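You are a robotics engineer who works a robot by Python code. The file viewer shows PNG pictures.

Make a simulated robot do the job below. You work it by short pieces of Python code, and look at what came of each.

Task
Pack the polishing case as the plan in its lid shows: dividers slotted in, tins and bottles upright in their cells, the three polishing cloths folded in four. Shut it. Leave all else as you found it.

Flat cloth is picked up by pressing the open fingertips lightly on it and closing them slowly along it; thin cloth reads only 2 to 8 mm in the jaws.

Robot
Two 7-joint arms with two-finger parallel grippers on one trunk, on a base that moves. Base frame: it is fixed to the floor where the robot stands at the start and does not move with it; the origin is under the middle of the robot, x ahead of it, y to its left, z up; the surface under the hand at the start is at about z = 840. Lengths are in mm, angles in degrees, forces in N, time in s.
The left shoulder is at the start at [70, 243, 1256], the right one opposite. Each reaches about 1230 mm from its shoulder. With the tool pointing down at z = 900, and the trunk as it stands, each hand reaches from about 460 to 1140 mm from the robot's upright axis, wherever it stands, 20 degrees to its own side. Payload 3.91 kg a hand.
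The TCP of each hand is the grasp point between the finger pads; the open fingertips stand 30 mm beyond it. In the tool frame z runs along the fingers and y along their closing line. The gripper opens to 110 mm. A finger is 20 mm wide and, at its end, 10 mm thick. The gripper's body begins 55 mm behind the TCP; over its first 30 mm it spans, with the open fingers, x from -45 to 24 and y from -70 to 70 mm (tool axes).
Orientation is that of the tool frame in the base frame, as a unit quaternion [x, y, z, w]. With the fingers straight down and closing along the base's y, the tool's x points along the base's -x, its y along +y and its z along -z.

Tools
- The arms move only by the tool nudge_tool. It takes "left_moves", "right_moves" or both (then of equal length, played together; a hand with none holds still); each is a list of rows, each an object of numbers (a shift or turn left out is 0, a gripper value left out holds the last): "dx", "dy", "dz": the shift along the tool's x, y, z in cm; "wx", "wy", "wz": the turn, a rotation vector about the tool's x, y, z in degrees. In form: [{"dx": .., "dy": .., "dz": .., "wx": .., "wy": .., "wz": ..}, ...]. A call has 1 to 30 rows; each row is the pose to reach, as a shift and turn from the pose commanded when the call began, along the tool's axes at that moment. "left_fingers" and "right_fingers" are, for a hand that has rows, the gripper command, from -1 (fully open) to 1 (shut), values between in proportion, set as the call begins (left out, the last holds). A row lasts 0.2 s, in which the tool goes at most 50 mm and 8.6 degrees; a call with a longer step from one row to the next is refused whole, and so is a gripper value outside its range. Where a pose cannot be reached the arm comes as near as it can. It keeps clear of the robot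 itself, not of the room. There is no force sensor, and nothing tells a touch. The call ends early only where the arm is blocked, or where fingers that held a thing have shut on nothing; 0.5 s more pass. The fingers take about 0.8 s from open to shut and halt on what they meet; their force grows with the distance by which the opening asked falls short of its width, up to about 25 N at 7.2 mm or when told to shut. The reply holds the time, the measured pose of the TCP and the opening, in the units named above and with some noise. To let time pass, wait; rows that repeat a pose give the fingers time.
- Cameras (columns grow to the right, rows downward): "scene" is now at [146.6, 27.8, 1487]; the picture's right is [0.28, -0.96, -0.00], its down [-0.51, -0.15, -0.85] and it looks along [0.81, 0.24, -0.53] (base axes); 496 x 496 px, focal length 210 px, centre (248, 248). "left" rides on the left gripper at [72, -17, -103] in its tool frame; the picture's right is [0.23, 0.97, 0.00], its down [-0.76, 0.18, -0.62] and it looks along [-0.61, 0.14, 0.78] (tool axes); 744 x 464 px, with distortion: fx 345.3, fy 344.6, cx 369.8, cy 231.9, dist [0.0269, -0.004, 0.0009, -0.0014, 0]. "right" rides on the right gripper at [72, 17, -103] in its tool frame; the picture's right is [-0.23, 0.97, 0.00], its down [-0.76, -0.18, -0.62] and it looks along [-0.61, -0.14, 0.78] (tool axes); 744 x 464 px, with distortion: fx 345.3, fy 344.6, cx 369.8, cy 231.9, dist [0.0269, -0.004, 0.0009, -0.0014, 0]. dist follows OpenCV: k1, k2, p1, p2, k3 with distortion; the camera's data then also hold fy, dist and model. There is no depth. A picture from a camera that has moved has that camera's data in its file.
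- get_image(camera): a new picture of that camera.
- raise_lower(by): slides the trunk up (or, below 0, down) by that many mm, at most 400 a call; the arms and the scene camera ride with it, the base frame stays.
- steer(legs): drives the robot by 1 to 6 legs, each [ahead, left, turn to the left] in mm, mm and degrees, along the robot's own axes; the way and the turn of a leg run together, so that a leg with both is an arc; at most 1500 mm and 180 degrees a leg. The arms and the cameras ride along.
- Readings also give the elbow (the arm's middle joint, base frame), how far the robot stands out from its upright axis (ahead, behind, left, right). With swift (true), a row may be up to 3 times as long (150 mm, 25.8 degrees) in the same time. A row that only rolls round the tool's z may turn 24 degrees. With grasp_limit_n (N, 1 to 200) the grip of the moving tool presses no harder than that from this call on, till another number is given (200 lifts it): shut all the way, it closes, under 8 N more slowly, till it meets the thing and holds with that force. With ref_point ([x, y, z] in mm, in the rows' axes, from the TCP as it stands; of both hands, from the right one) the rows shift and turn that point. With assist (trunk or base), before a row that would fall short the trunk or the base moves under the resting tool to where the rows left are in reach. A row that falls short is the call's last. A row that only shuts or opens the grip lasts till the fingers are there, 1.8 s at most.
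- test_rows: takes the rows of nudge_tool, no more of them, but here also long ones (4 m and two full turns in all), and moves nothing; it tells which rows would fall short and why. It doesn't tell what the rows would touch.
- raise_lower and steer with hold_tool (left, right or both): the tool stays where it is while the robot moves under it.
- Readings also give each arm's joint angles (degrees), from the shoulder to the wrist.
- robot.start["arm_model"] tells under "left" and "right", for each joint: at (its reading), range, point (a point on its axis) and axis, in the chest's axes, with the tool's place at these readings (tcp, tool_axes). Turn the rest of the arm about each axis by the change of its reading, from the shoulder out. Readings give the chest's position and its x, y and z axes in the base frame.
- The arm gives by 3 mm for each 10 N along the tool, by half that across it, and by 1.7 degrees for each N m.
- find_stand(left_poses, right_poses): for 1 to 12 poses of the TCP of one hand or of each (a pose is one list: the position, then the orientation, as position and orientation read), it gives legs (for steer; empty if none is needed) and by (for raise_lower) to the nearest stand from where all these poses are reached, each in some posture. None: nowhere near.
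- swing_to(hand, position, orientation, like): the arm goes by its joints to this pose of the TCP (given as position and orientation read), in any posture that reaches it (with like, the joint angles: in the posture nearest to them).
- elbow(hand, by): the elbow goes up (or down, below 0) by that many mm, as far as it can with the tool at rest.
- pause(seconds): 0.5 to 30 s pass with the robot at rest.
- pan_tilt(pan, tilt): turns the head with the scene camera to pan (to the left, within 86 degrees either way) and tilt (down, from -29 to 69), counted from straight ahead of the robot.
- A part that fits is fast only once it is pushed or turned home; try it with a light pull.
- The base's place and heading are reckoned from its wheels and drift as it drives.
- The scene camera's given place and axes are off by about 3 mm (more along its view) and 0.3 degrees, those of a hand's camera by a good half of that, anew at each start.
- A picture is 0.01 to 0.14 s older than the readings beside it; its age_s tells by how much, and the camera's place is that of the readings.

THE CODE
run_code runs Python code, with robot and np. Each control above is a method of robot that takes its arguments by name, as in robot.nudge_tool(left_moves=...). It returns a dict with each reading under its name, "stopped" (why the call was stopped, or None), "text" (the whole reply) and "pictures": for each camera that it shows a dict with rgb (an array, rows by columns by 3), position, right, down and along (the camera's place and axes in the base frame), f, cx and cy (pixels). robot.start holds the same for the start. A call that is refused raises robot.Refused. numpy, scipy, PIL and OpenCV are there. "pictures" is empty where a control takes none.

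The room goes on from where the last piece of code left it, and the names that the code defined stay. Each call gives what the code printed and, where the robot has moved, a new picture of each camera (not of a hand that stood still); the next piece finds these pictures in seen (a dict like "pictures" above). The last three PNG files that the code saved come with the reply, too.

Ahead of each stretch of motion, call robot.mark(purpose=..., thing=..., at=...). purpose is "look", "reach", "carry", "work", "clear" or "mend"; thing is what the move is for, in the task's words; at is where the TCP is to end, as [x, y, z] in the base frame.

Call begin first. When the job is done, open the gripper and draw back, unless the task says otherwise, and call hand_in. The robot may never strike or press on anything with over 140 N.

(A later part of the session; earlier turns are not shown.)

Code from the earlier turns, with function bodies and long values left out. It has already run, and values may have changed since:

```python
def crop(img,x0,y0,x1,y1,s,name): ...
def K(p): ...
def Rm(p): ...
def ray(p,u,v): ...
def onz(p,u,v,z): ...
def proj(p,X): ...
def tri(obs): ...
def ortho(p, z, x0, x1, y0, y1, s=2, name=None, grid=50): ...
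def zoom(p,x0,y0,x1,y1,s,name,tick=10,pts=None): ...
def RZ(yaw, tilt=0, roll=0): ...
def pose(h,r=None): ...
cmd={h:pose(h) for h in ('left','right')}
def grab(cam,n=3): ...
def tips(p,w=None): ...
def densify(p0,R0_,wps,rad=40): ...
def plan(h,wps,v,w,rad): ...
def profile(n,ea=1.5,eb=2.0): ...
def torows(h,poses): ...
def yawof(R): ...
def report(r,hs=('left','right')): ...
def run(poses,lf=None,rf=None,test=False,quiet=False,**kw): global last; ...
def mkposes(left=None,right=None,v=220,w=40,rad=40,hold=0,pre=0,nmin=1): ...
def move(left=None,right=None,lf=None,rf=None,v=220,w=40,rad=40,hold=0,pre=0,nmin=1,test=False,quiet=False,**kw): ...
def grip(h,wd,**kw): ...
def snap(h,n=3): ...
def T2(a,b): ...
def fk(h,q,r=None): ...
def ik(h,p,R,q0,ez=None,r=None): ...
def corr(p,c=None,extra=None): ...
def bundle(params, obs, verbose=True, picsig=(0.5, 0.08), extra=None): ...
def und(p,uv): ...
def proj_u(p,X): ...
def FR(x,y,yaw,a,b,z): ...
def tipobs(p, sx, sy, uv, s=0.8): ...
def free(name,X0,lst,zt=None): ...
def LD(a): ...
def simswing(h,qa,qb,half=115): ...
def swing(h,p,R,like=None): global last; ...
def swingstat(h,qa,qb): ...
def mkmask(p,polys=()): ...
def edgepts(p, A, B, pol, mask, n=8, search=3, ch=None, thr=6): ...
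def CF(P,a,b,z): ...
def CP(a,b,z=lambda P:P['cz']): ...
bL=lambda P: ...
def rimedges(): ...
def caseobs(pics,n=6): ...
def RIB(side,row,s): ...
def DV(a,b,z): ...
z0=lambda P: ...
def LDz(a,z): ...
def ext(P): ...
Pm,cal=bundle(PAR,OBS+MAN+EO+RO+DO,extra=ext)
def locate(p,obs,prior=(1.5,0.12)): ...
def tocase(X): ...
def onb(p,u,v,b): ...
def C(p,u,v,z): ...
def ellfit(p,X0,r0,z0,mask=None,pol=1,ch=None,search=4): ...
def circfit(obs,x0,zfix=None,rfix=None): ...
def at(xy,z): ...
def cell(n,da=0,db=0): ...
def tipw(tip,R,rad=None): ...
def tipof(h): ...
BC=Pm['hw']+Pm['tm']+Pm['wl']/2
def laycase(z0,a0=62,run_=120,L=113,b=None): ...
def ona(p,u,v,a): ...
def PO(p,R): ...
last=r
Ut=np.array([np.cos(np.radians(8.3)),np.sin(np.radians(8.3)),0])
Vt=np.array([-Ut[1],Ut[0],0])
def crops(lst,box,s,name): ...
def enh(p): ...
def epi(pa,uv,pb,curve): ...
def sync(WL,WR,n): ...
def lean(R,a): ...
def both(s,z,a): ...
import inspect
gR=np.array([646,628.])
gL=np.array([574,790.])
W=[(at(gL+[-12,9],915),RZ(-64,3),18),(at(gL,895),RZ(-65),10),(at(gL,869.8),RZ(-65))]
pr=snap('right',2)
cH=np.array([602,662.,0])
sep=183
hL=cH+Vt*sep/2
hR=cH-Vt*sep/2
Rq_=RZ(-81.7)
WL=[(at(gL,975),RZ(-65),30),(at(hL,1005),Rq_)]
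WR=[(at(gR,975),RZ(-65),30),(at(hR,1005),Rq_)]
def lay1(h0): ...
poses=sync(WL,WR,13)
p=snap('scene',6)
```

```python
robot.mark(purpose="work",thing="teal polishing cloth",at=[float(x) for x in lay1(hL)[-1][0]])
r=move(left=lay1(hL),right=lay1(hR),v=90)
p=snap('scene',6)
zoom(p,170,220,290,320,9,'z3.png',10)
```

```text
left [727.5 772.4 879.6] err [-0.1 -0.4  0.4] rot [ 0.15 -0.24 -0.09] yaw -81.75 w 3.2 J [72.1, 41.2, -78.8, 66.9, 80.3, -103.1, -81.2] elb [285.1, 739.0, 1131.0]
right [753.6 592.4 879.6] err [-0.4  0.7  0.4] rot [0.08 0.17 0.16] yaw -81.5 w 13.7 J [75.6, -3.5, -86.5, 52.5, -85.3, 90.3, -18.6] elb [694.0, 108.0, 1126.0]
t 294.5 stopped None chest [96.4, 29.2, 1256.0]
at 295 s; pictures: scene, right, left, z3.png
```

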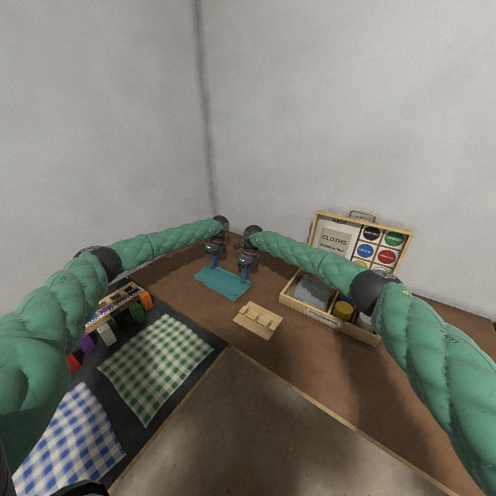

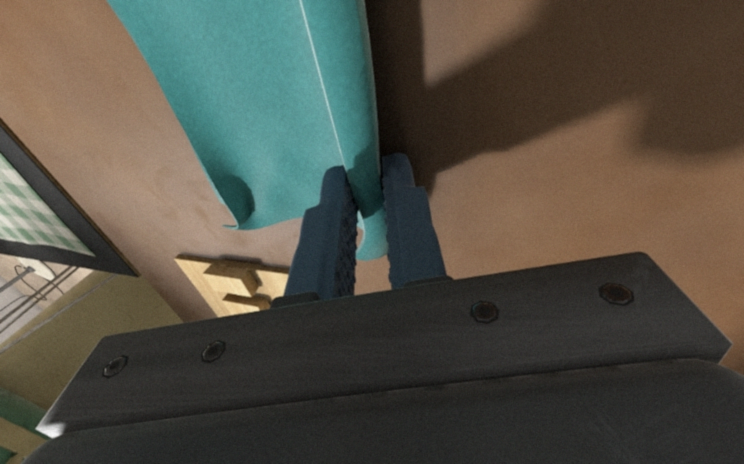

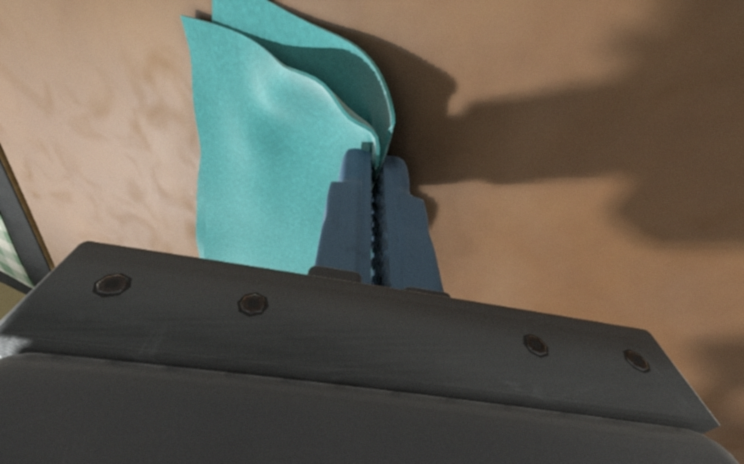

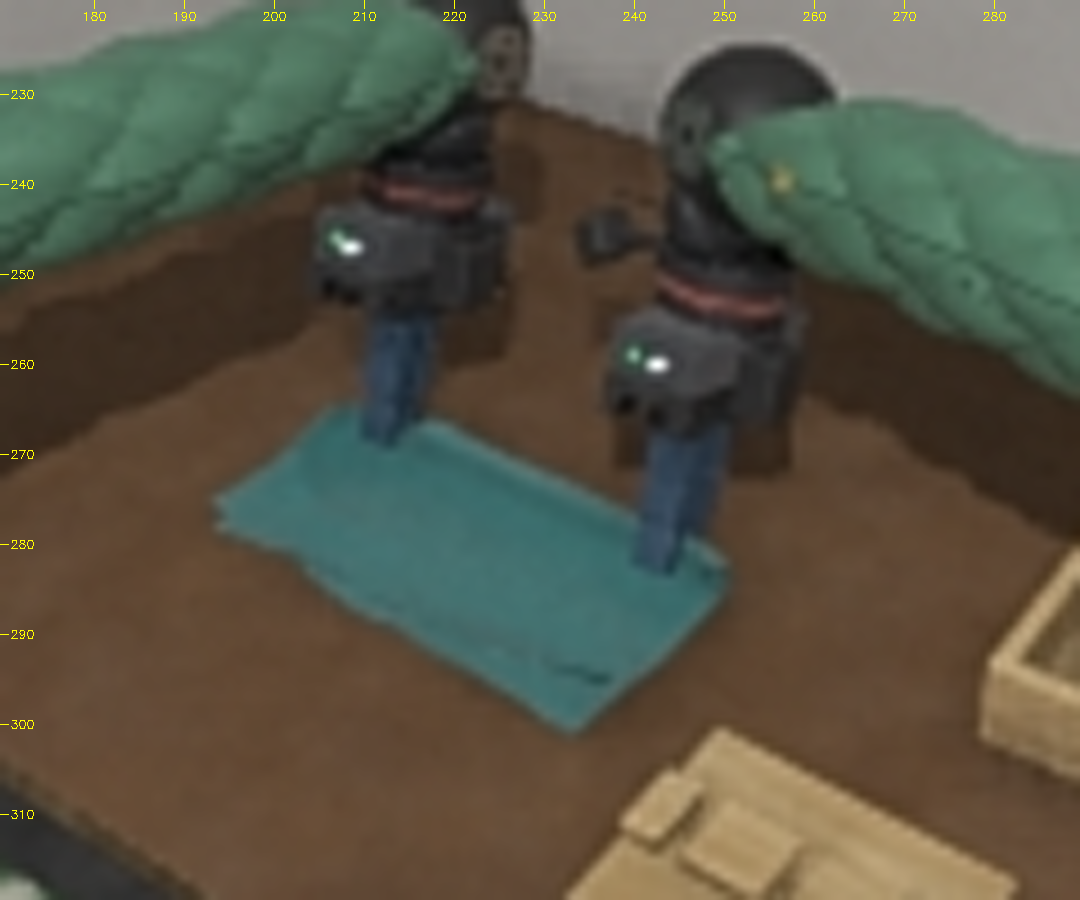

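```python
robot.mark(purpose="clear",thing="teal polishing cloth",at=[680,672,990])
r=run({h:[cmd[h]] for h in ('left','right')},lf=26,rf=32,grasp_limit_n=200)
up=lambda h,d: cmd[h][0]-cmd[h][1].apply([0,0,d])
WL=[(up('left',55),cmd['left'][1],25),(np.array([700,720,1000.]),RZ(-35),40),(np.array([682,672,1000.]),RZ(7))]
WR=[(up('right',55),cmd['right'][1],25),(np.array([770,480,1030.]),RZ(-80),60),(np.array([760,330,1100.]),RZ(-70))]
move(left=WL,right=WR,v=200,w=40,test=True)
r=move(left=WL,right=WR,v=200,w=40)
p=snap('scene',6);pl=snap('left',4)
ortho(corr(p),846,560,800,500,850,3,'o2.png',50)
ortho(corr(pl),846,560,800,500,850,3,'o.png',50)
```

```text
left [727.8 772.4 879.8] err [ 0.2 -0.4  0.6] rot [ 0.15 -0.24 -0.09] yaw -81.75 w 26.3 J [72.1, 41.1, -78.8, 66.8, 80.3, -103.1, -81.2] elb [285.0, 738.0, 1131.0]
right [754.2 592.4 880. ] err [0.2 0.7 0.8] rot [0.08 0.17 0.16] yaw -81.5 w 31.7 J [75.7, -3.6, -86.5, 52.3, -85.2, 90.4, -18.7] elb [694.0, 109.0, 1126.0]
t 295.3 stopped None chest [96.2, 29.2, 1256.0]
15 rows: every row is in reach
left [ 681.9  671.8 1000.2] err [-0.1 -0.2  0.2] rot [ 0.23  0.01 -0.  ] yaw 7.0 w 26.3 J [70.9, 52.5, -69.6, 97.6, 78.5, -96.2, 24.7] elb [188.0, 781.0, 1151.0]
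right [ 759.7  330.6 1100.4] err [-0.3  0.6  0.4] rot [-0.16 -0.03  0.11] yaw -69.89 w 31.7 J [89.7, 28.7, -85.0, 103.2, -89.6, 94.6, -10.9] elb [792.0, -174.0, 1257.0]
t 298.8 stopped None chest [95.6, 26.1, 1255.0]
at 299 s; pictures: scene, right, left, o2.png, o.png
```

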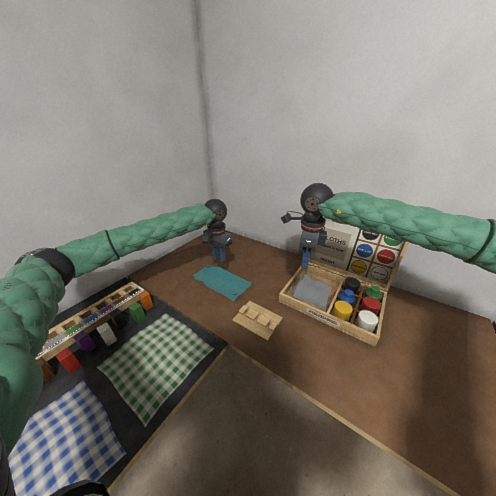

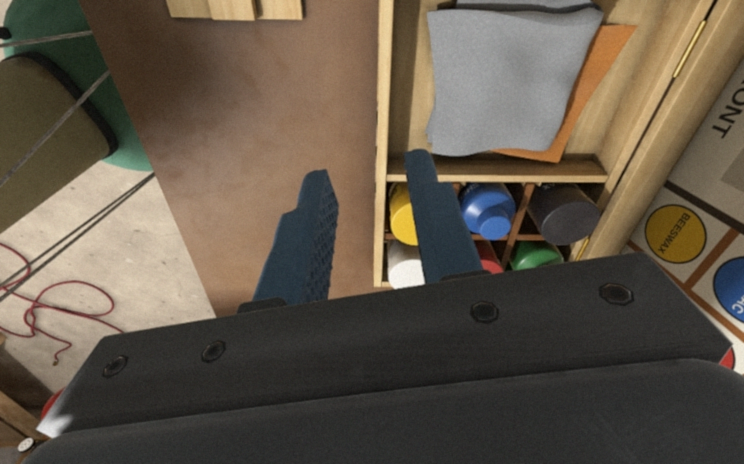

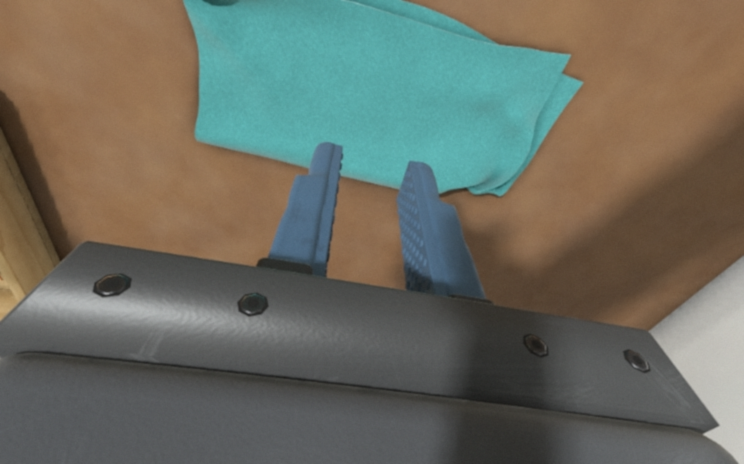

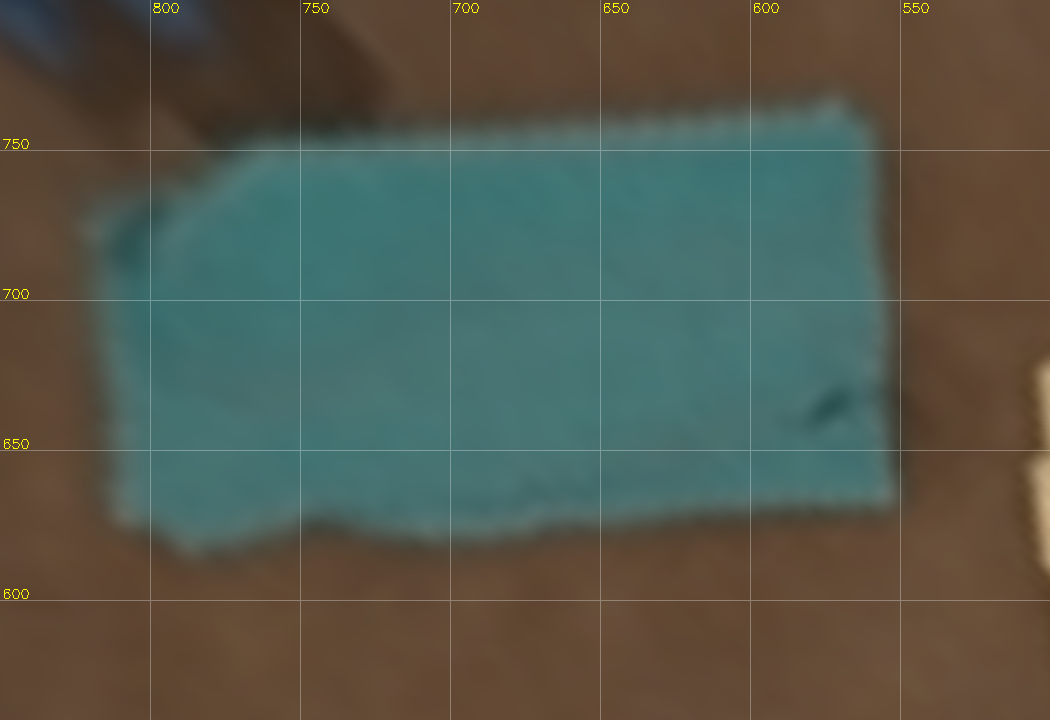

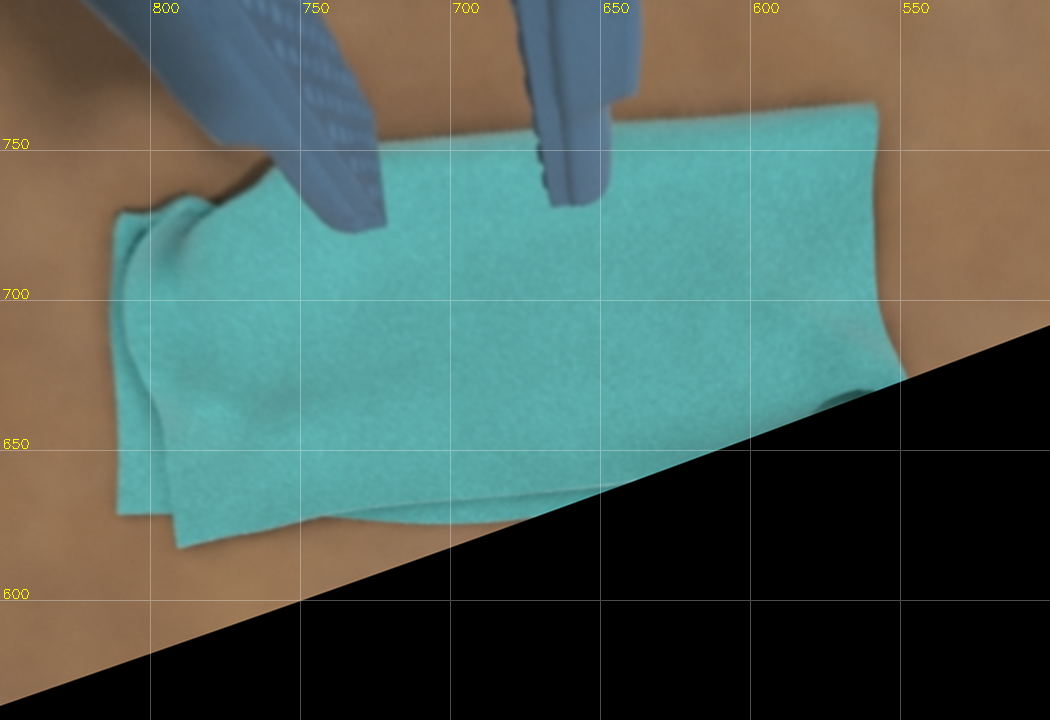

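```python
c2=np.array([703,684.])
robot.mark(purpose="reach",thing="teal polishing cloth",at=[703,684,871])
W=[(at(c2,925),RZ(4),25),(at(c2,870.6),RZ(4))]
r=move(left=W,v=120,lf=96)
pl=snap('left',2)
```

```text
left [703.3 683.7 872.1] err [ 0.3 -0.3  1.5] rot [ 0.12 -0.11  0.24] yaw 4.24 w 96.5 J [64.5, 49.2, -72.6, 90.2, 73.1, -87.2, 18.4] elb [202.0, 764.0, 1103.0]
t 300.6 stopped None chest [95.4, 25.8, 1255.9]
at 301 s; pictures: scene, left
```

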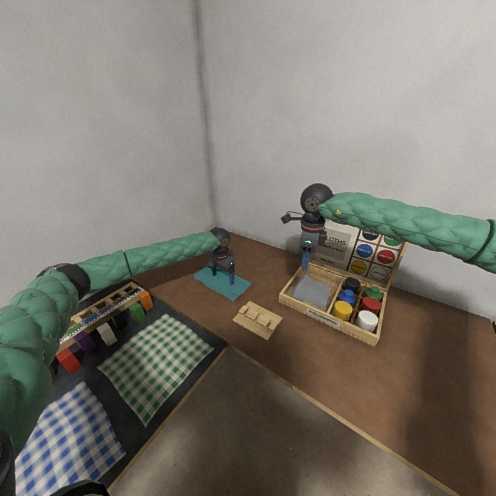

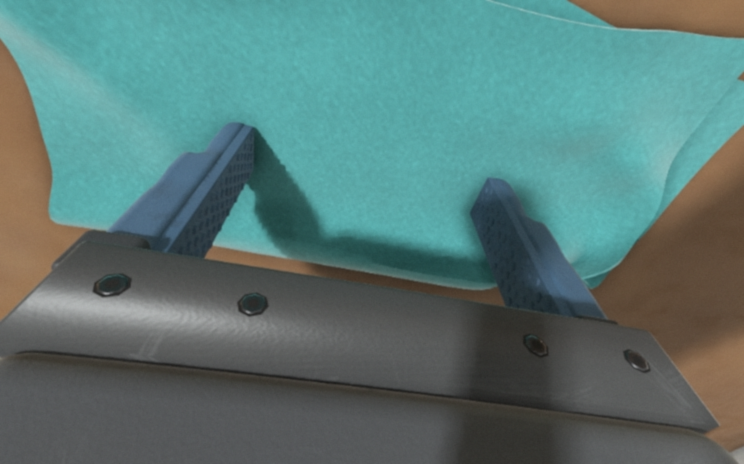

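```python
robot.mark(purpose="work",thing="teal polishing cloth",at=[703,684,871])
r=run({'left':[cmd['left']]},lf=0,grasp_limit_n=7.5)
pl=snap('left',2);p=snap('scene',6)
zoom(p,180,230,280,310,10,'z3.png',10)
print(last['left_gripper_width'])
```

```text
left [703.4 684.5 872.1] err [0.4 0.5 1.5] rot [-0.23 -0.01  0.01] yaw 4.01 w 21.6 J [64.3, 49.2, -72.3, 90.0, 73.2, -87.3, 17.9] elb [202.0, 764.0, 1102.0]
t 306.1 stopped None chest [95.4, 25.7, 1255.7]
21.6
at 306 s; pictures: scene, left, z3.png
```

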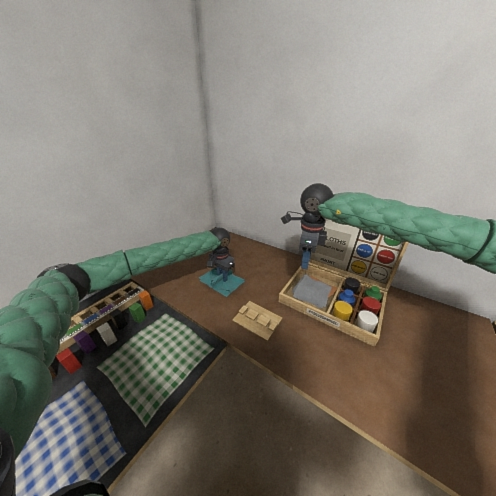

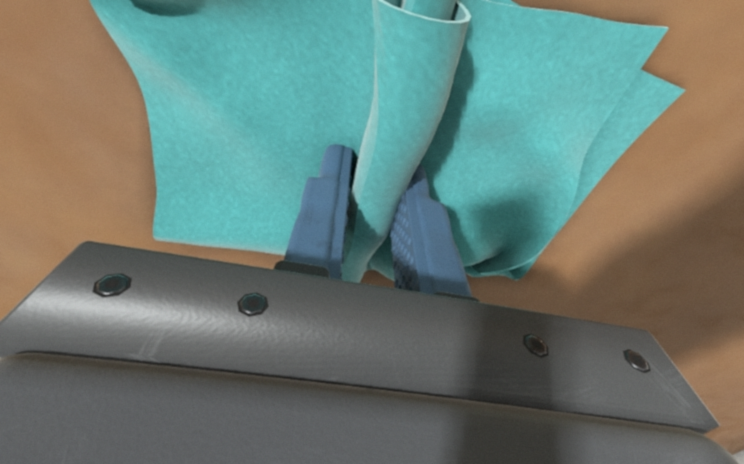

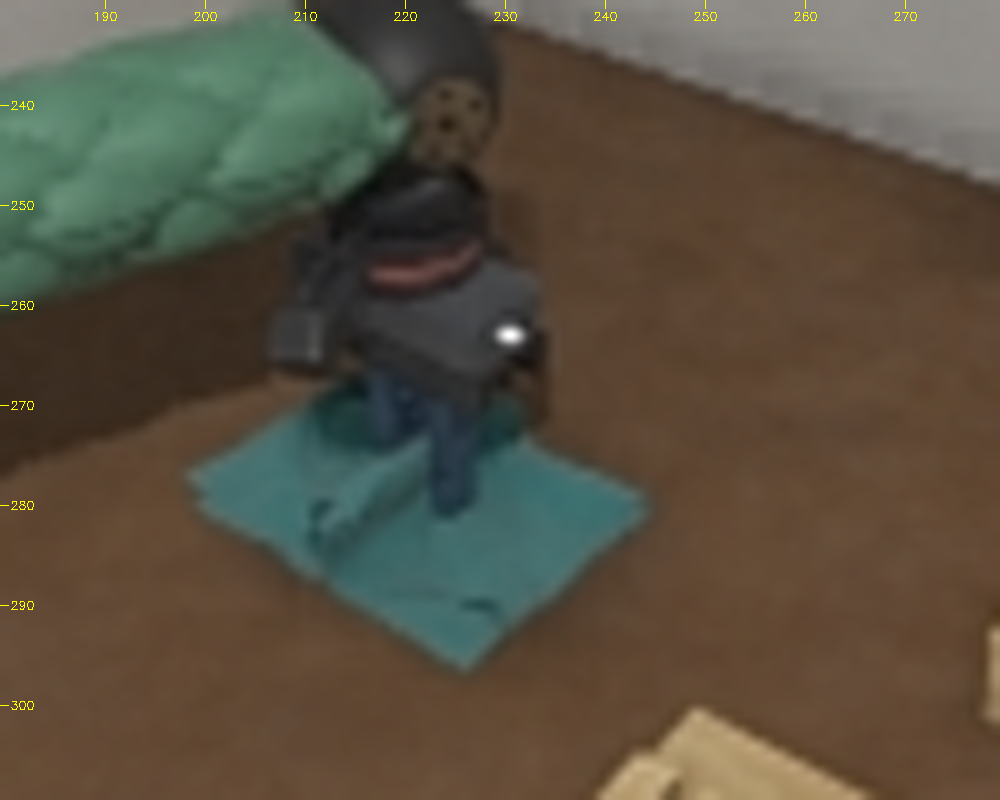

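```python
robot.mark(purpose="work",thing="teal polishing cloth",at=[703,684,995])
r=move(left=[(at(c2,995),RZ(4))],v=80)
pl=snap('left',2);p=snap('scene',6)
zoom(p,180,220,280,310,10,'z3.png',10)
print(last['left_gripper_width'])
```

```text
left [703.5 683.8 995.4] err [ 0.5 -0.2  0.4] rot [0.22 0.24 0.01] yaw 4.01 w 4.0 J [71.1, 50.5, -69.4, 93.6, 77.8, -96.3, 19.6] elb [205.0, 775.0, 1148.0]
t 308.8 stopped None chest [95.9, 26.1, 1254.9]
4.0
at 310 s; pictures: scene, left, z3.png
```

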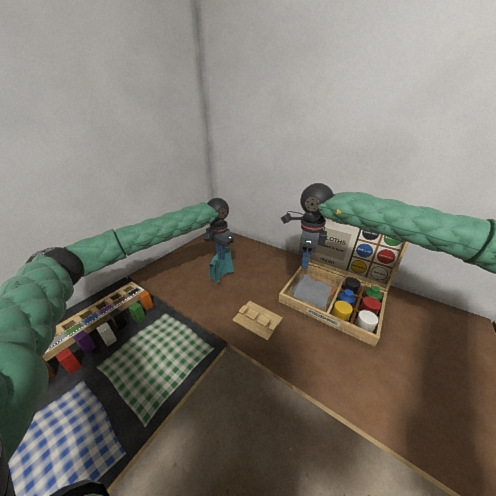

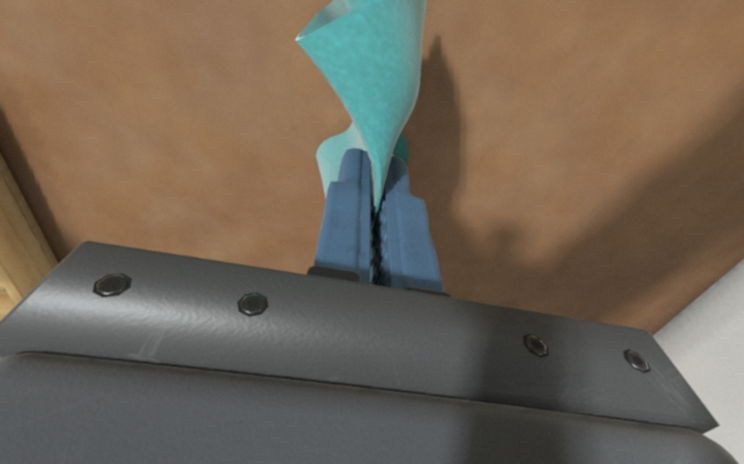

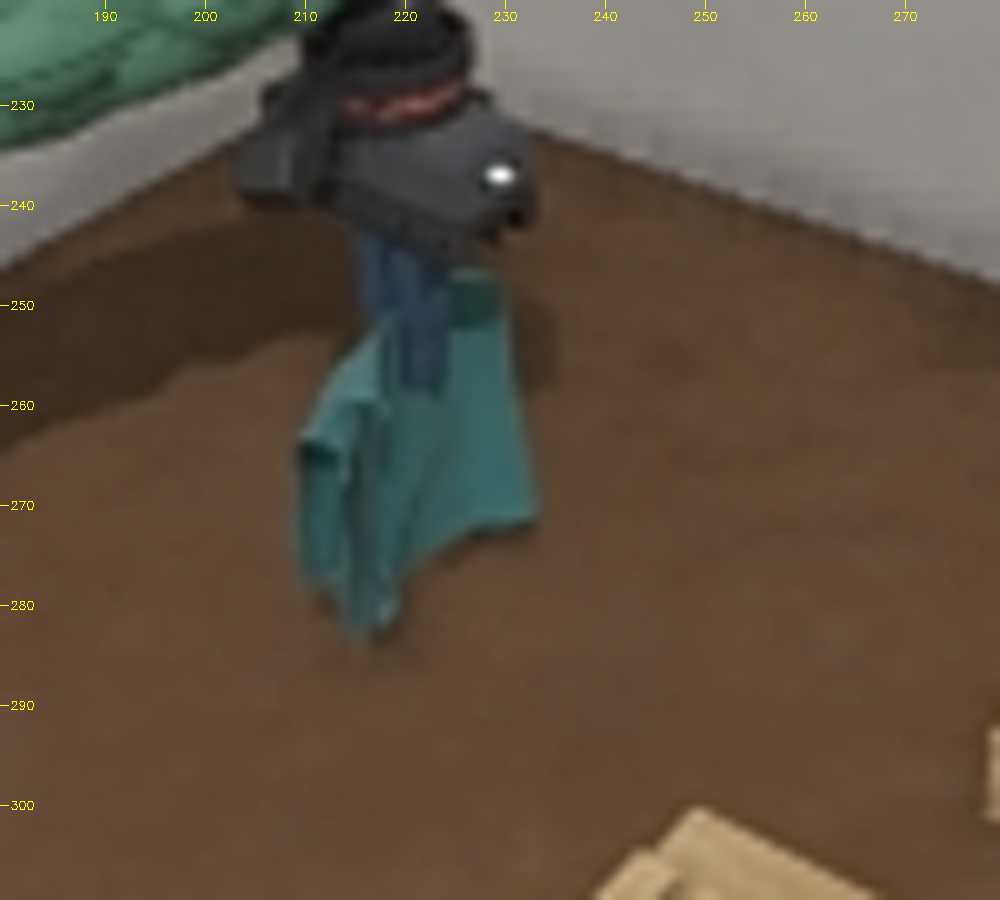

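```python
q=corr(p)
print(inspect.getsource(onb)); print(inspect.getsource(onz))
def ony(q,uv,y):
    X0=onz(q,uv,900);C=np.array(q['position']);d=X0-C
    return C+d*(y-C[1])/d[1]
for uv,y in (((216,284),672),((219,282),668),((210,278),700),((233,272),665),((210,264),684),((229,247),684),((222,259),678)):
    print(uv,np.round(ony(q,uv,y)))
pr=snap('right',4);qr=corr(pr)
print(np.round(CF(Pm,0,BC,0)),Pm)
ortho(qr,875,780,1080,200,460,3,'o.png',50)
```

```text
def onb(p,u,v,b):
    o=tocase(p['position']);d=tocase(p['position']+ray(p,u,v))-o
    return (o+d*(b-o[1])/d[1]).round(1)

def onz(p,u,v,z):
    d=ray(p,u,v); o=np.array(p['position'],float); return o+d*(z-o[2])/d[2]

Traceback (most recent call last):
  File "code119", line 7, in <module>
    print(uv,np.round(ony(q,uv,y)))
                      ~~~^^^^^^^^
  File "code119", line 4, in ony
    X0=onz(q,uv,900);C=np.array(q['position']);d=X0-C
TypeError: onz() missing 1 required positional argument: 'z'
at 310 s; pictures: none, as the robot has not moved
```

```python
def ony(q,uv,y):
    X0=onz(q,uv[0],uv[1],900);C=np.array(q['position']);d=X0-C
    return C+d*(y-C[1])/d[1]
for uv,y in (((216,284),672),((219,282),668),((210,278),700),((233,272),665),((210,264),684),((229,247),684),((222,259),678)):
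    print(uv,np.round(ony(q,uv,y)))
pr=snap('right',4);qr=corr(pr)
print(np.round(CF(Pm,0,BC,0)),Pm)
ortho(qr,875,780,1080,200,460,3,'o.png',50)
```

```text
(216, 284) [650. 672. 854.]
(219, 282) [665. 668. 858.]
(210, 278) [643. 700. 878.]
(233, 272) [752. 665. 863.]
(210, 264) [640. 684. 964.]
(229, 247) [753. 684. 993.]
(222, 259) [702. 678. 958.]
[895. 332.   0.] {'gap': np.float64(1.0623796018407679), 'ftz': np.float64(30.062075110012312), 'fhw': np.float64(9.597141918607823), 'zt': np.float64(840.6714503221843), 'lx': np.float64(624.3677835231312), 'ly': np.float64(473.4802395934541), 'lyaw': np.float64(6.900559644433396), 'll': np.float64(230.91739278621307), 'lz': np.float64(877.9986349198457), 'ln': np.float64(39.97359597313972), 'lnw': np.float64(8.98805944795231), 'ax': np.float64(629.881566489077), 'ay': np.float64(423.66725387703843), 'ayaw': np.float64(6.66940097944632), 'bx': np.float64(636.4237900738374), 'by': np.float64(374.01926998372033), 'byaw': np.float64(6.520670055768028), 'sl': np.float64(149.85197731480147), '_ocx': np.float64(836.3332695357527), '_ocy': np.float64(11.638187293200314), '_ocz': np.float64(840.0), '_tcx': np.float64(767.4204101093611), '_tcy': np.float64(535.5195941969082), '_tcz': np.float64(840.0), '_greenx': np.float64(740.6552290324416), '_greeny': np.float64(69.2407066798186), '_greenz': np.float64(908.7710327218027), '_bluex': np.float64(577.2351951167637), '_bluey': np.float64(282.7810988717535), '_bluez': np.float64(910.1099427916156), '_yellowx': np.float64(604.8166158198775), '_yellowy': np.float64(163.52424010170913), '_yellowz': np.float64(902.2278889488123), '_whitex': np.float64(643.1723169464193), '_whitey': np.float64(30.99089100917066), '_whitez': np.float64(902.8467791290151), '_blackx': np.float64(706.8072179368861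), '_blacky': np.float64(160.14032851598947), '_blackz': np.float64(901.7544151473098), '_mwx': np.float64(790.3138567208919), '_mwy': np.float64(230.11859578719287), '_mwz': np.float64(882.4257300430953), '_r1x': np.float64(679.5161203461399), '_r1y': np.float64(505.9197728292733), '_r1z': np.float64(842.7445047546564), '_r2x': np.float64(565.2081813815373), '_r2y': np.float64(491.9228895119047), '_r2z': np.float64(842.6357942021791), '_r3x': np.float64(694.9737496308959), '_r3y': np.float64(356.4279061129783), '_r3z': np.float64(847.2926433549554), '_r4x': np.float64(604.2503849523794), '_r4y': np.float64(496.43408596928737), '_r4z': np.float64(853.1885373310948), '_r5x': np.float64(622.8922519974208), '_r5y': np.float64(346.3646553920387), '_r5z': np.float64(852.7068235167986), 'cx': np.float64(914.8978203676307), 'cy': np.float64(161.26734462994315), 'cyaw': np.float64(6.793795280020036), 'cz': np.float64(883.2784492176992), 'hl': np.float64(115.83624163923919), 'hw': np.float64(76.40299659642055), 't': np.float64(10.109845380144753), 'tm': np.float64(7.530177170779809), 'wl': np.float64(175.59790277053992), 'fz': np.float64(847.6055045000247), 'rd': np.float64(8.5085490651618), 'rz': np.float64(881.5198817763095), 'rn': np.float64(39.987610626102914), 'rb': np.float64(2.8457935935248138), 'w0': np.float64(4.917574589483237), 'w1': np.float64(6.897422226547003), 'ch': np.float64(2.5578312800317904), 'dh': np.float64(30.613114781626045), 'da': np.float64(2.068965133130794), 'db': np.float64(-0.4273824312483205), 'dz': np.float64(924.0286851681299), 'dyaw': np.float64(-0.15470369673833057), 'dp': np.float64(0.033352774727164296), 'dt': np.float64(4.053396608566852)}
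at 310 s; pictures: o.png
```

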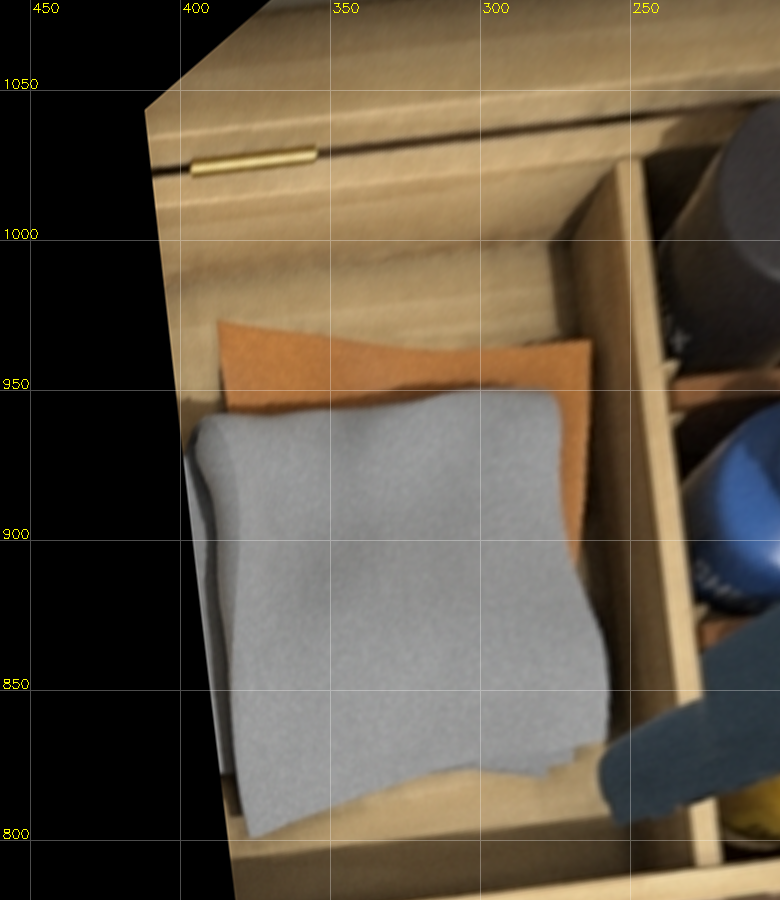

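```python
bT=163
WL=[(np.array([715,670,1025.]),RZ(0),30),(CF(Pm,20,340,1036),RZ(-62),120),tipw(CF(Pm,70,bT,1003),RZ(-83.2))]
WR=[(np.array([770,180,1130.]),RZ(-72,0,10),80),(CF(Pm,-100,-150,1150),RZ(-80,0,25))]
poses=sync(WL,WR,22)
run(poses,test=True)
for h in poses:
    P_=np.array([x[0] for x in poses[h]]);print(h,np.linalg.norm(np.diff(P_,axis=0),axis=1).max(), max(np.degrees((poses[h][i][1].inv()*poses[h][i+1][1]).magnitude()) for i in range(21)))
print(min(np.linalg.norm(a[0]-b[0]) for a,b in zip(poses['left'],poses['right'])))
```

```text
22 rows: every row is in reach
left 36.03537462300833 9.058441558441574
right 18.643380786177943 1.6547950909391513
374.91065602353854
at 310 s; pictures: scene
```

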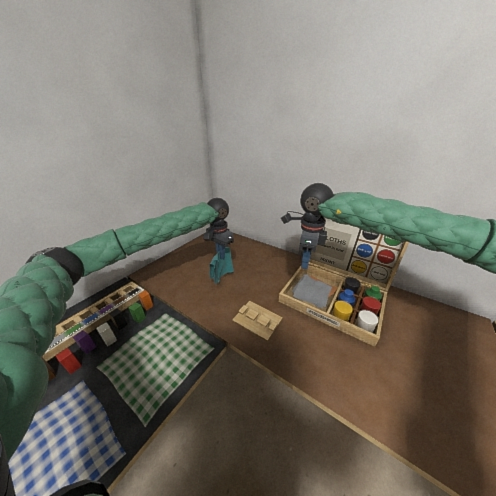

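```python
WL=[(np.array([715,670,1025.]),RZ(-2),30),(CF(Pm,20,340,1036),RZ(-62),120),tipw(CF(Pm,70,bT,1003),RZ(-83.2))]
poses=sync(WL,WR,25)
print([round(np.degrees((poses['left'][i][1].inv()*poses['left'][i+1][1]).magnitude()),1) for i in range(24)])
robot.mark(purpose="carry",thing="teal polishing cloth",at=[float(x) for x in WL[-1][0]])
r=run(poses)
pl=snap('left',2);p=snap('scene',6)
zoom(p,270,200,430,350,6,'z3.png',10)
print(last['left_gripper_width'])
```

```text
[np.float64(0.8), np.float64(0.8), np.float64(0.8), np.float64(0.8), np.float64(0.8), np.float64(0.8), np.float64(0.8), np.float64(4.8), np.float64(7.6), np.float64(7.6), np.float64(7.6), np.float64(7.6), np.float64(7.6), np.float64(7.6), np.float64(7.6), np.float64(4.0), np.float64(2.7), np.float64(2.7), np.float64(2.7), np.float64(2.7), np.float64(2.7), np.float64(2.7), np.float64(2.2), np.float64(0.8)]
left [ 965.5  331.2 1031.8] err [ 0.4 -0.2 -1.2] rot [ 0.01 -0.16  0.09] yaw -83.11 w 4.0 J [81.5, 10.7, -77.8, 67.2, 77.7, -95.8, -52.8] elb [505.0, 549.0, 1184.0]
right [ 833.2    0.3 1148.9] err [-0.1 -0.2 -1.1] rot [ 0.02  0.16 -0.02] yaw -80.04 w 31.7 J [91.3, 66.7, -82.2, 128.4, -108.7, 90.4, -14.8] elb [676.0, -508.0, 1267.0]
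t 315.7 stopped None chest [98.2, 19.8, 1255.5]
4.0
at 316 s; pictures: scene, right, left, z3.png
```

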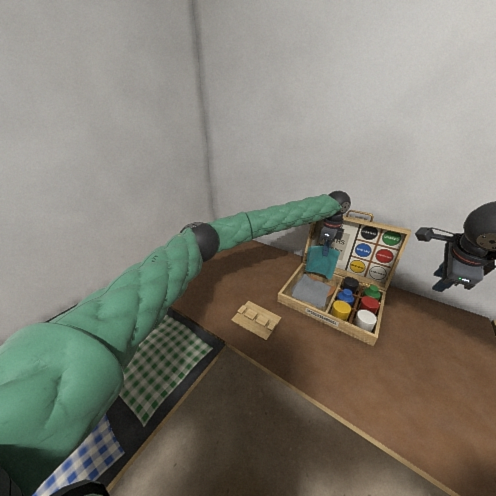

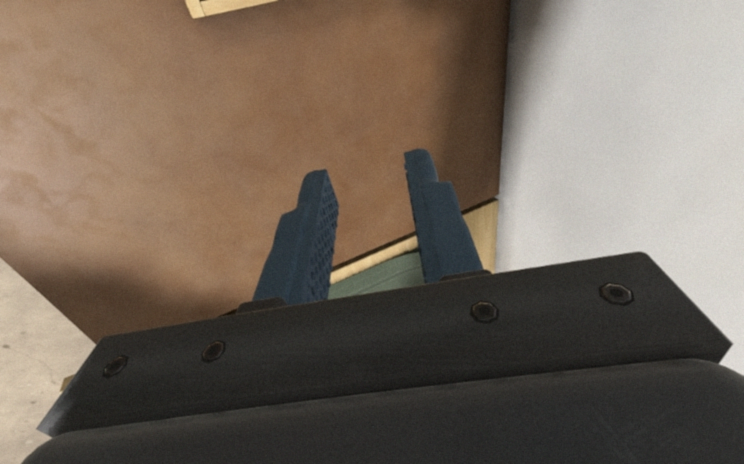

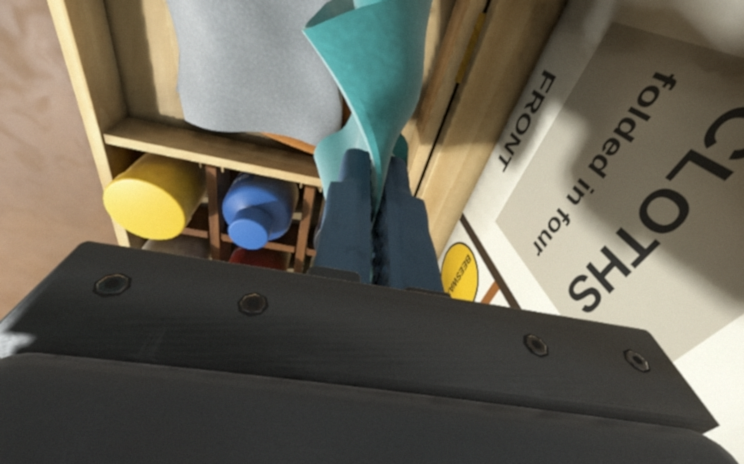

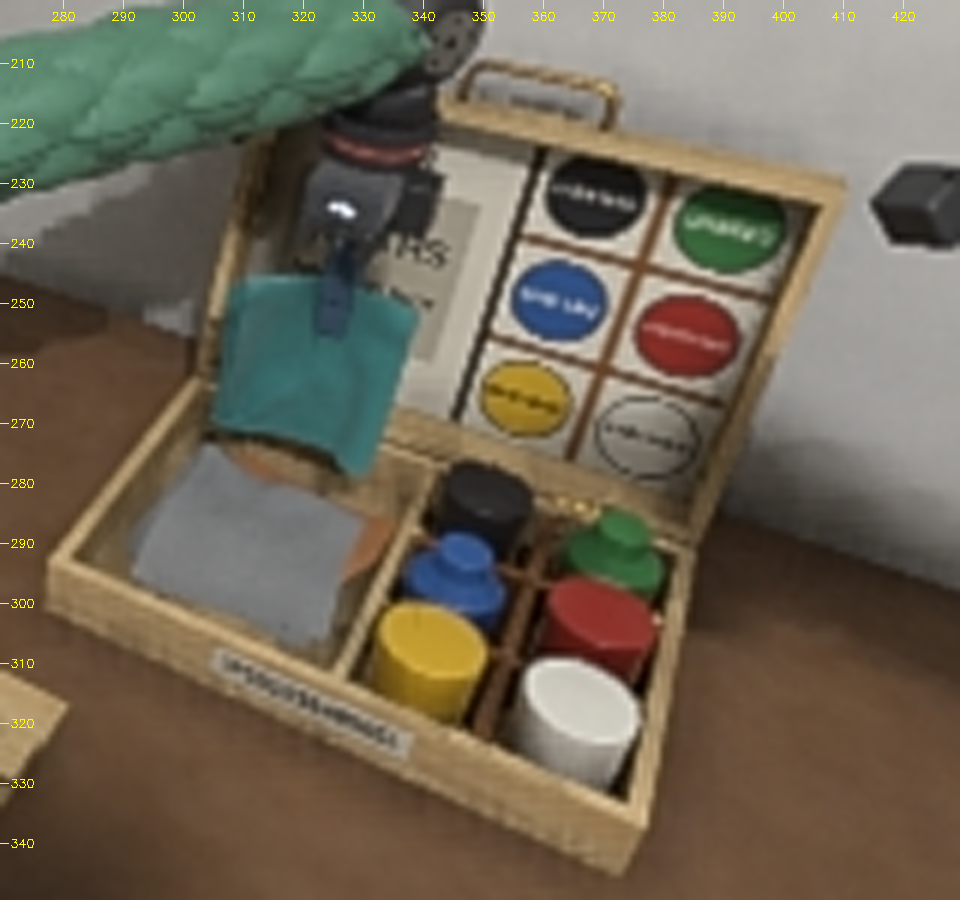

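```python
q=corr(p)
for uv,a_ in (((329,279),45),((329,279),70),((305,269),70),((305,269),50),((308,247),70),((339,251),70),((325,255),60)):
    print(uv,a_,ona(q,uv[0],uv[1],a_))
W=[tipw(CF(Pm,66,bT,980),RZ(-83.2,0,2),15),tipw(CF(Pm,40,bT,955),RZ(-83.2,0,8),25),tipw(CF(Pm,-25,bT,906),RZ(-83.2,0,20),20),tipw(CF(Pm,-46,bT,894),RZ(-83.2,0,24))]
move(left=W,v=80,test=True)
```

```text
(329, 279) 45 [ 45.  119.7 904.5]
(329, 279) 70 [ 70.  122.9 885. ]
(305, 269) 70 [ 70.  232.3 892.8]
(305, 269) 50 [ 50.  226.9 908.2]
(308, 247) 70 [  70.   235.8 1009.8]
(339, 251) 70 [  70.   113.2 1033.2]
(325, 255) 60 [  60.   159.3 1002.7]
13 rows: every row is in reach
at 316 s; pictures: scene
```

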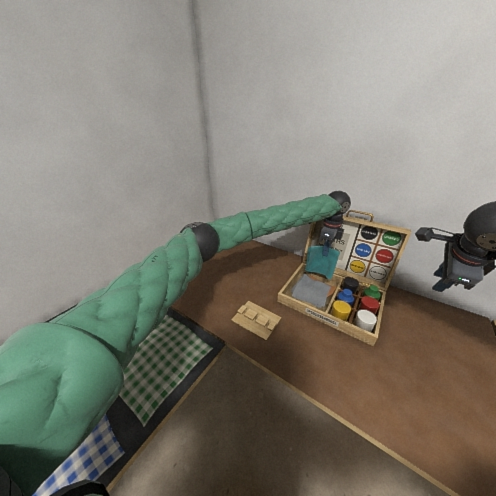

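```python
W=[tipw(CF(Pm,83,bT,990),RZ(-83.2,0,7),10),tipw(CF(Pm,81,bT,970),RZ(-83.2,0,11),12),tipw(CF(Pm,50,bT,948),RZ(-83.2,0,15),25),tipw(CF(Pm,-22,bT,907),RZ(-83.2,0,21),20),tipw(CF(Pm,-44,bT,895),RZ(-83.2,0,25))]
move(left=W,v=80,test=True)
robot.mark(purpose="carry",thing="teal polishing cloth",at=[float(x) for x in W[-1][0]])
r=move(left=W,v=80)
pl=snap('left',2);p=snap('scene',6)
zoom(p,270,200,430,350,6,'z3.png',10)
print(last['left_gripper_width'])
```

```text
14 rows: every row is in reach
left [839.5 316.2 921.2] err [ 0.2 -0.2 -1. ] rot [0.45 0.15 0.11] yaw -83.3 w 4.0 J [71.2, 26.4, -83.0, 100.9, 51.8, -77.7, -32.6] elb [393.0, 655.0, 1098.0]
t 319.4 stopped None chest [96.6, 20.3, 1255.0]
4.0
at 320 s; pictures: scene, left, z3.png
```

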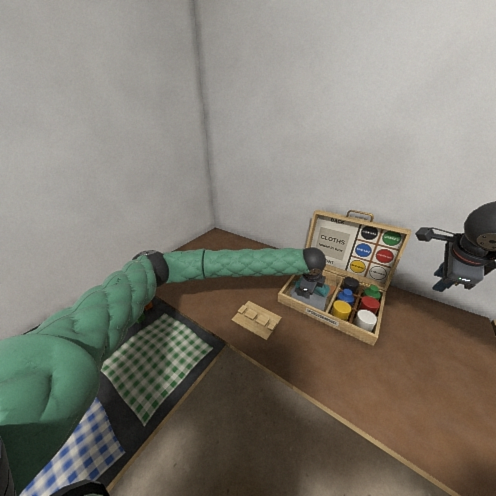

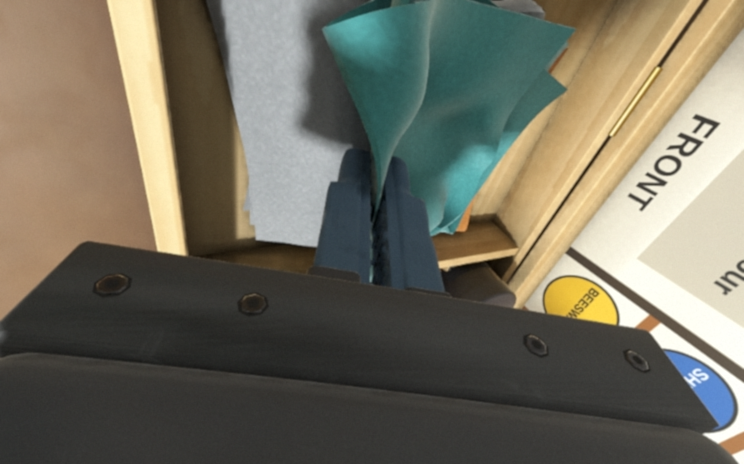

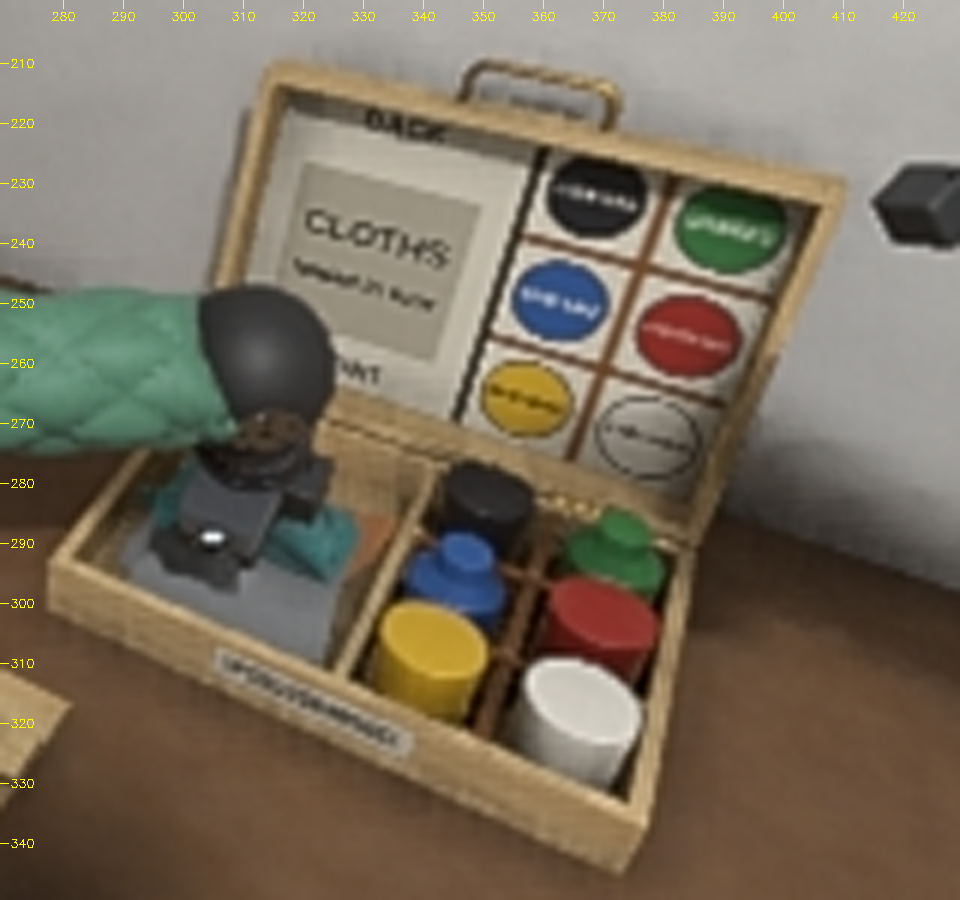

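```python
robot.mark(purpose="clear",thing="teal polishing cloth",at=[float(x) for x in CF(Pm,-20,200,1050)])
r=run({'left':[cmd['left']]},lf=30,grasp_limit_n=200)
W=[(up('left',55),cmd['left'][1],25),(CF(Pm,-30,200,1050),RZ(-83.2,0,15))]
r=move(left=W,v=130)
pl=snap('left',4);p=snap('scene',8)
zoom(p,270,250,370,330,10,'z3.png',10)
ortho(corr(pl),890,760,1060,200,460,3,'o.png',50)
```

```text
left [839.3 316.3 921.8] err [-0.  -0.1 -0.4] rot [ 0.06 -0.13  0.11] yaw -83.11 w 29.9 J [71.1, 26.5, -82.9, 101.0, 51.7, -77.4, -32.5] elb [392.0, 655.0, 1098.0]
t 320.1 stopped None chest [96.5, 20.3, 1255.0]
left [ 861.3  356.4 1049.9] err [-0.1  0.1 -0.1] rot [ 0.01 -0.07 -0.01] yaw -83.21 w 29.9 J [79.6, 25.7, -77.6, 95.0, 69.5, -88.5, -41.0] elb [414.0, 659.0, 1173.0]
t 322.5 stopped None chest [96.9, 20.4, 1255.0]
at 322 s; pictures: scene, left, z3.png, o.png
```

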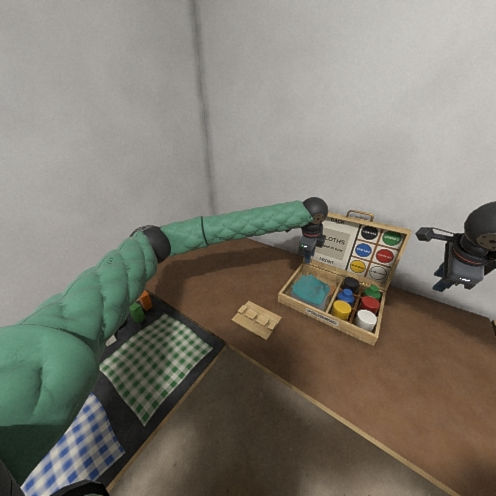

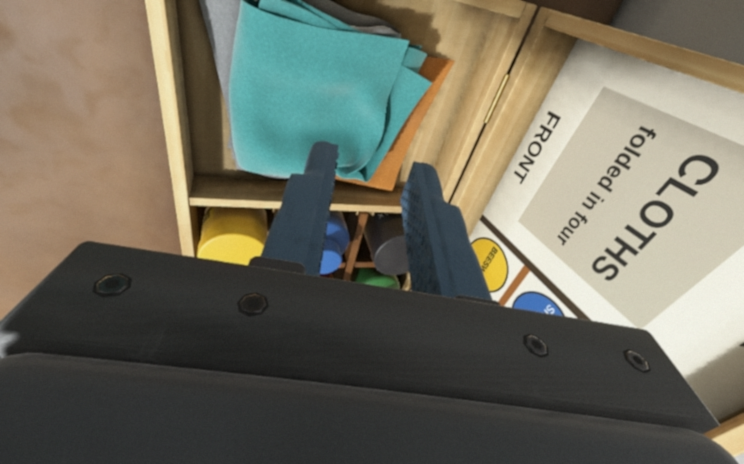

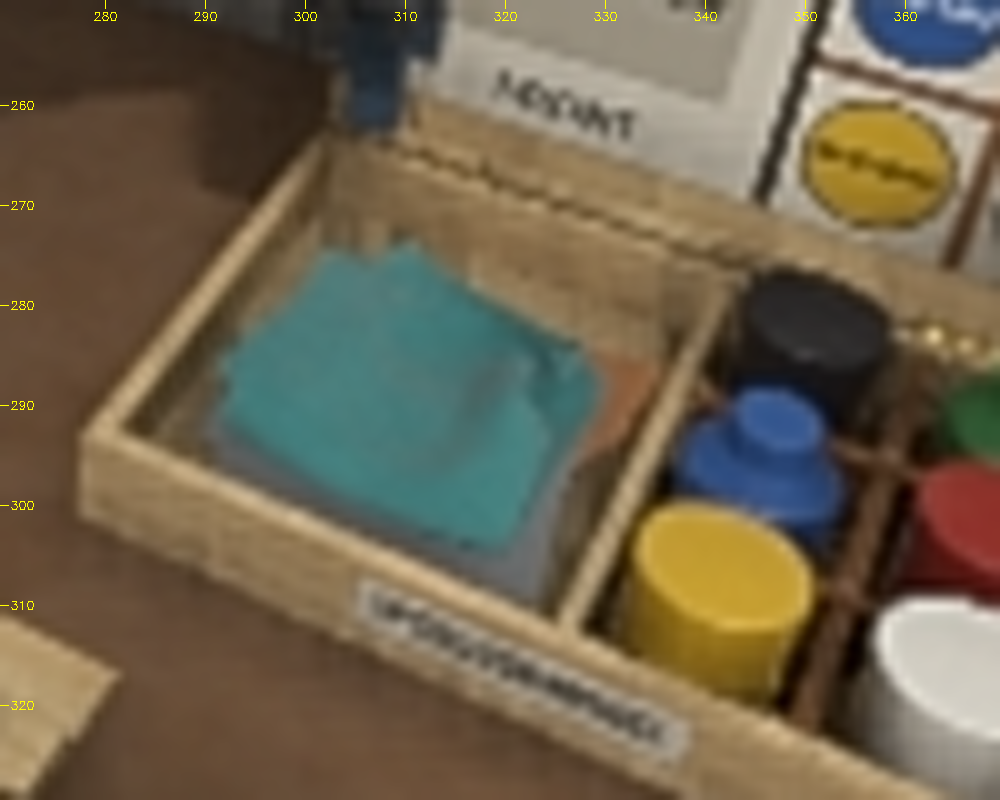

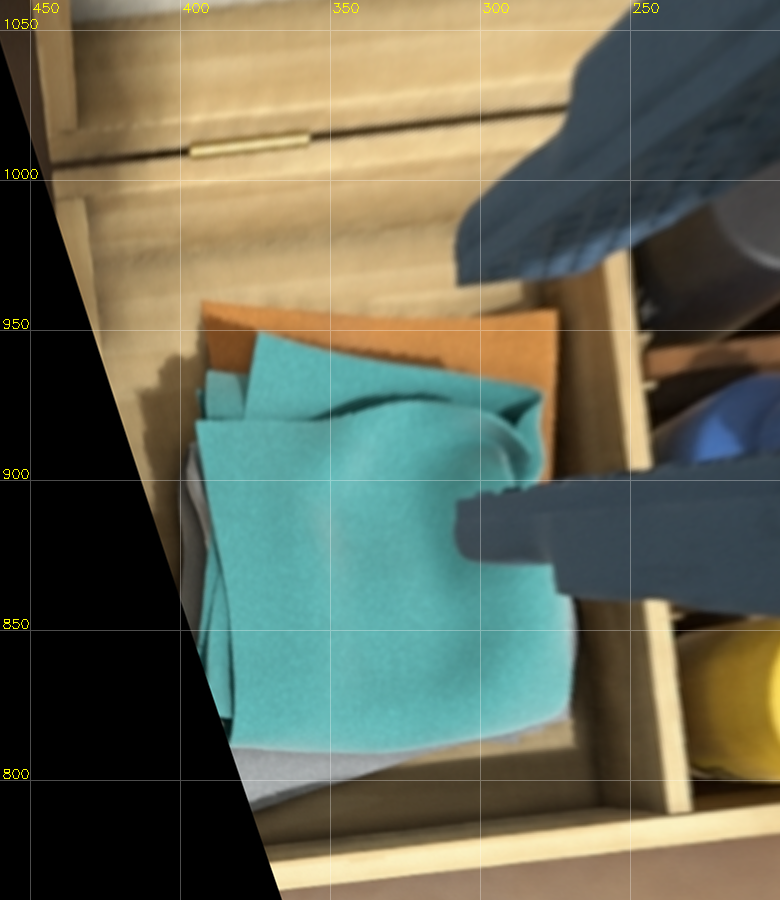

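```python
qL=corr(pl);qS=corr(p)
zoom(pl,190,0,470,200,4,'z.png',10)
def px(q,X): return proj(q,np.array([X]))[0]
for X,uv in (((920,394,890),(302,274.3)),((949,374,890),(310.5,273.8)),((822,271,890),(320,303.5)),((811,383,890),(291.5,287)),((929,280,890),(328,284.5))):
    a=px(qL,X)
    # epipolar: z versus scene pixel
    print(X,np.round(a,1),uv,[ (z,np.round(px(qS,onz(qL,a[0],a[1],z)),1).tolist()) for z in (875,890,905,920)])
```

```text
(920, 394, 890) [408.7  41.8] (302, 274.3) [(875, [303.0, 276.0]), (890, [302.4, 274.0]), (905, [301.8, 271.9]), (920, [301.2, 269.7])]
(949, 374, 890) [430.9  82.2] (310.5, 273.8) [(875, [310.5, 274.6]), (890, [309.6, 272.6]), (905, [308.7, 270.6]), (920, [307.7, 268.5])]
(822, 271, 890) [238.3 168.3] (320, 303.5) [(875, [320.7, 303.6]), (890, [319.1, 299.8]), (905, [317.5, 295.9]), (920, [315.9, 292.1])]
(811, 383, 890) [240.2   0.5] (291.5, 287) [(875, [292.0, 291.1]), (890, [291.9, 288.1]), (905, [291.8, 285.1]), (920, [291.7, 282.1])]
(929, 280, 890) [366.7 180.8] (328, 284.5) [(875, [330.1, 286.9]), (890, [328.2, 284.2]), (905, [326.3, 281.4]), (920, [324.3, 278.6])]
at 322 s; pictures: z.png
```

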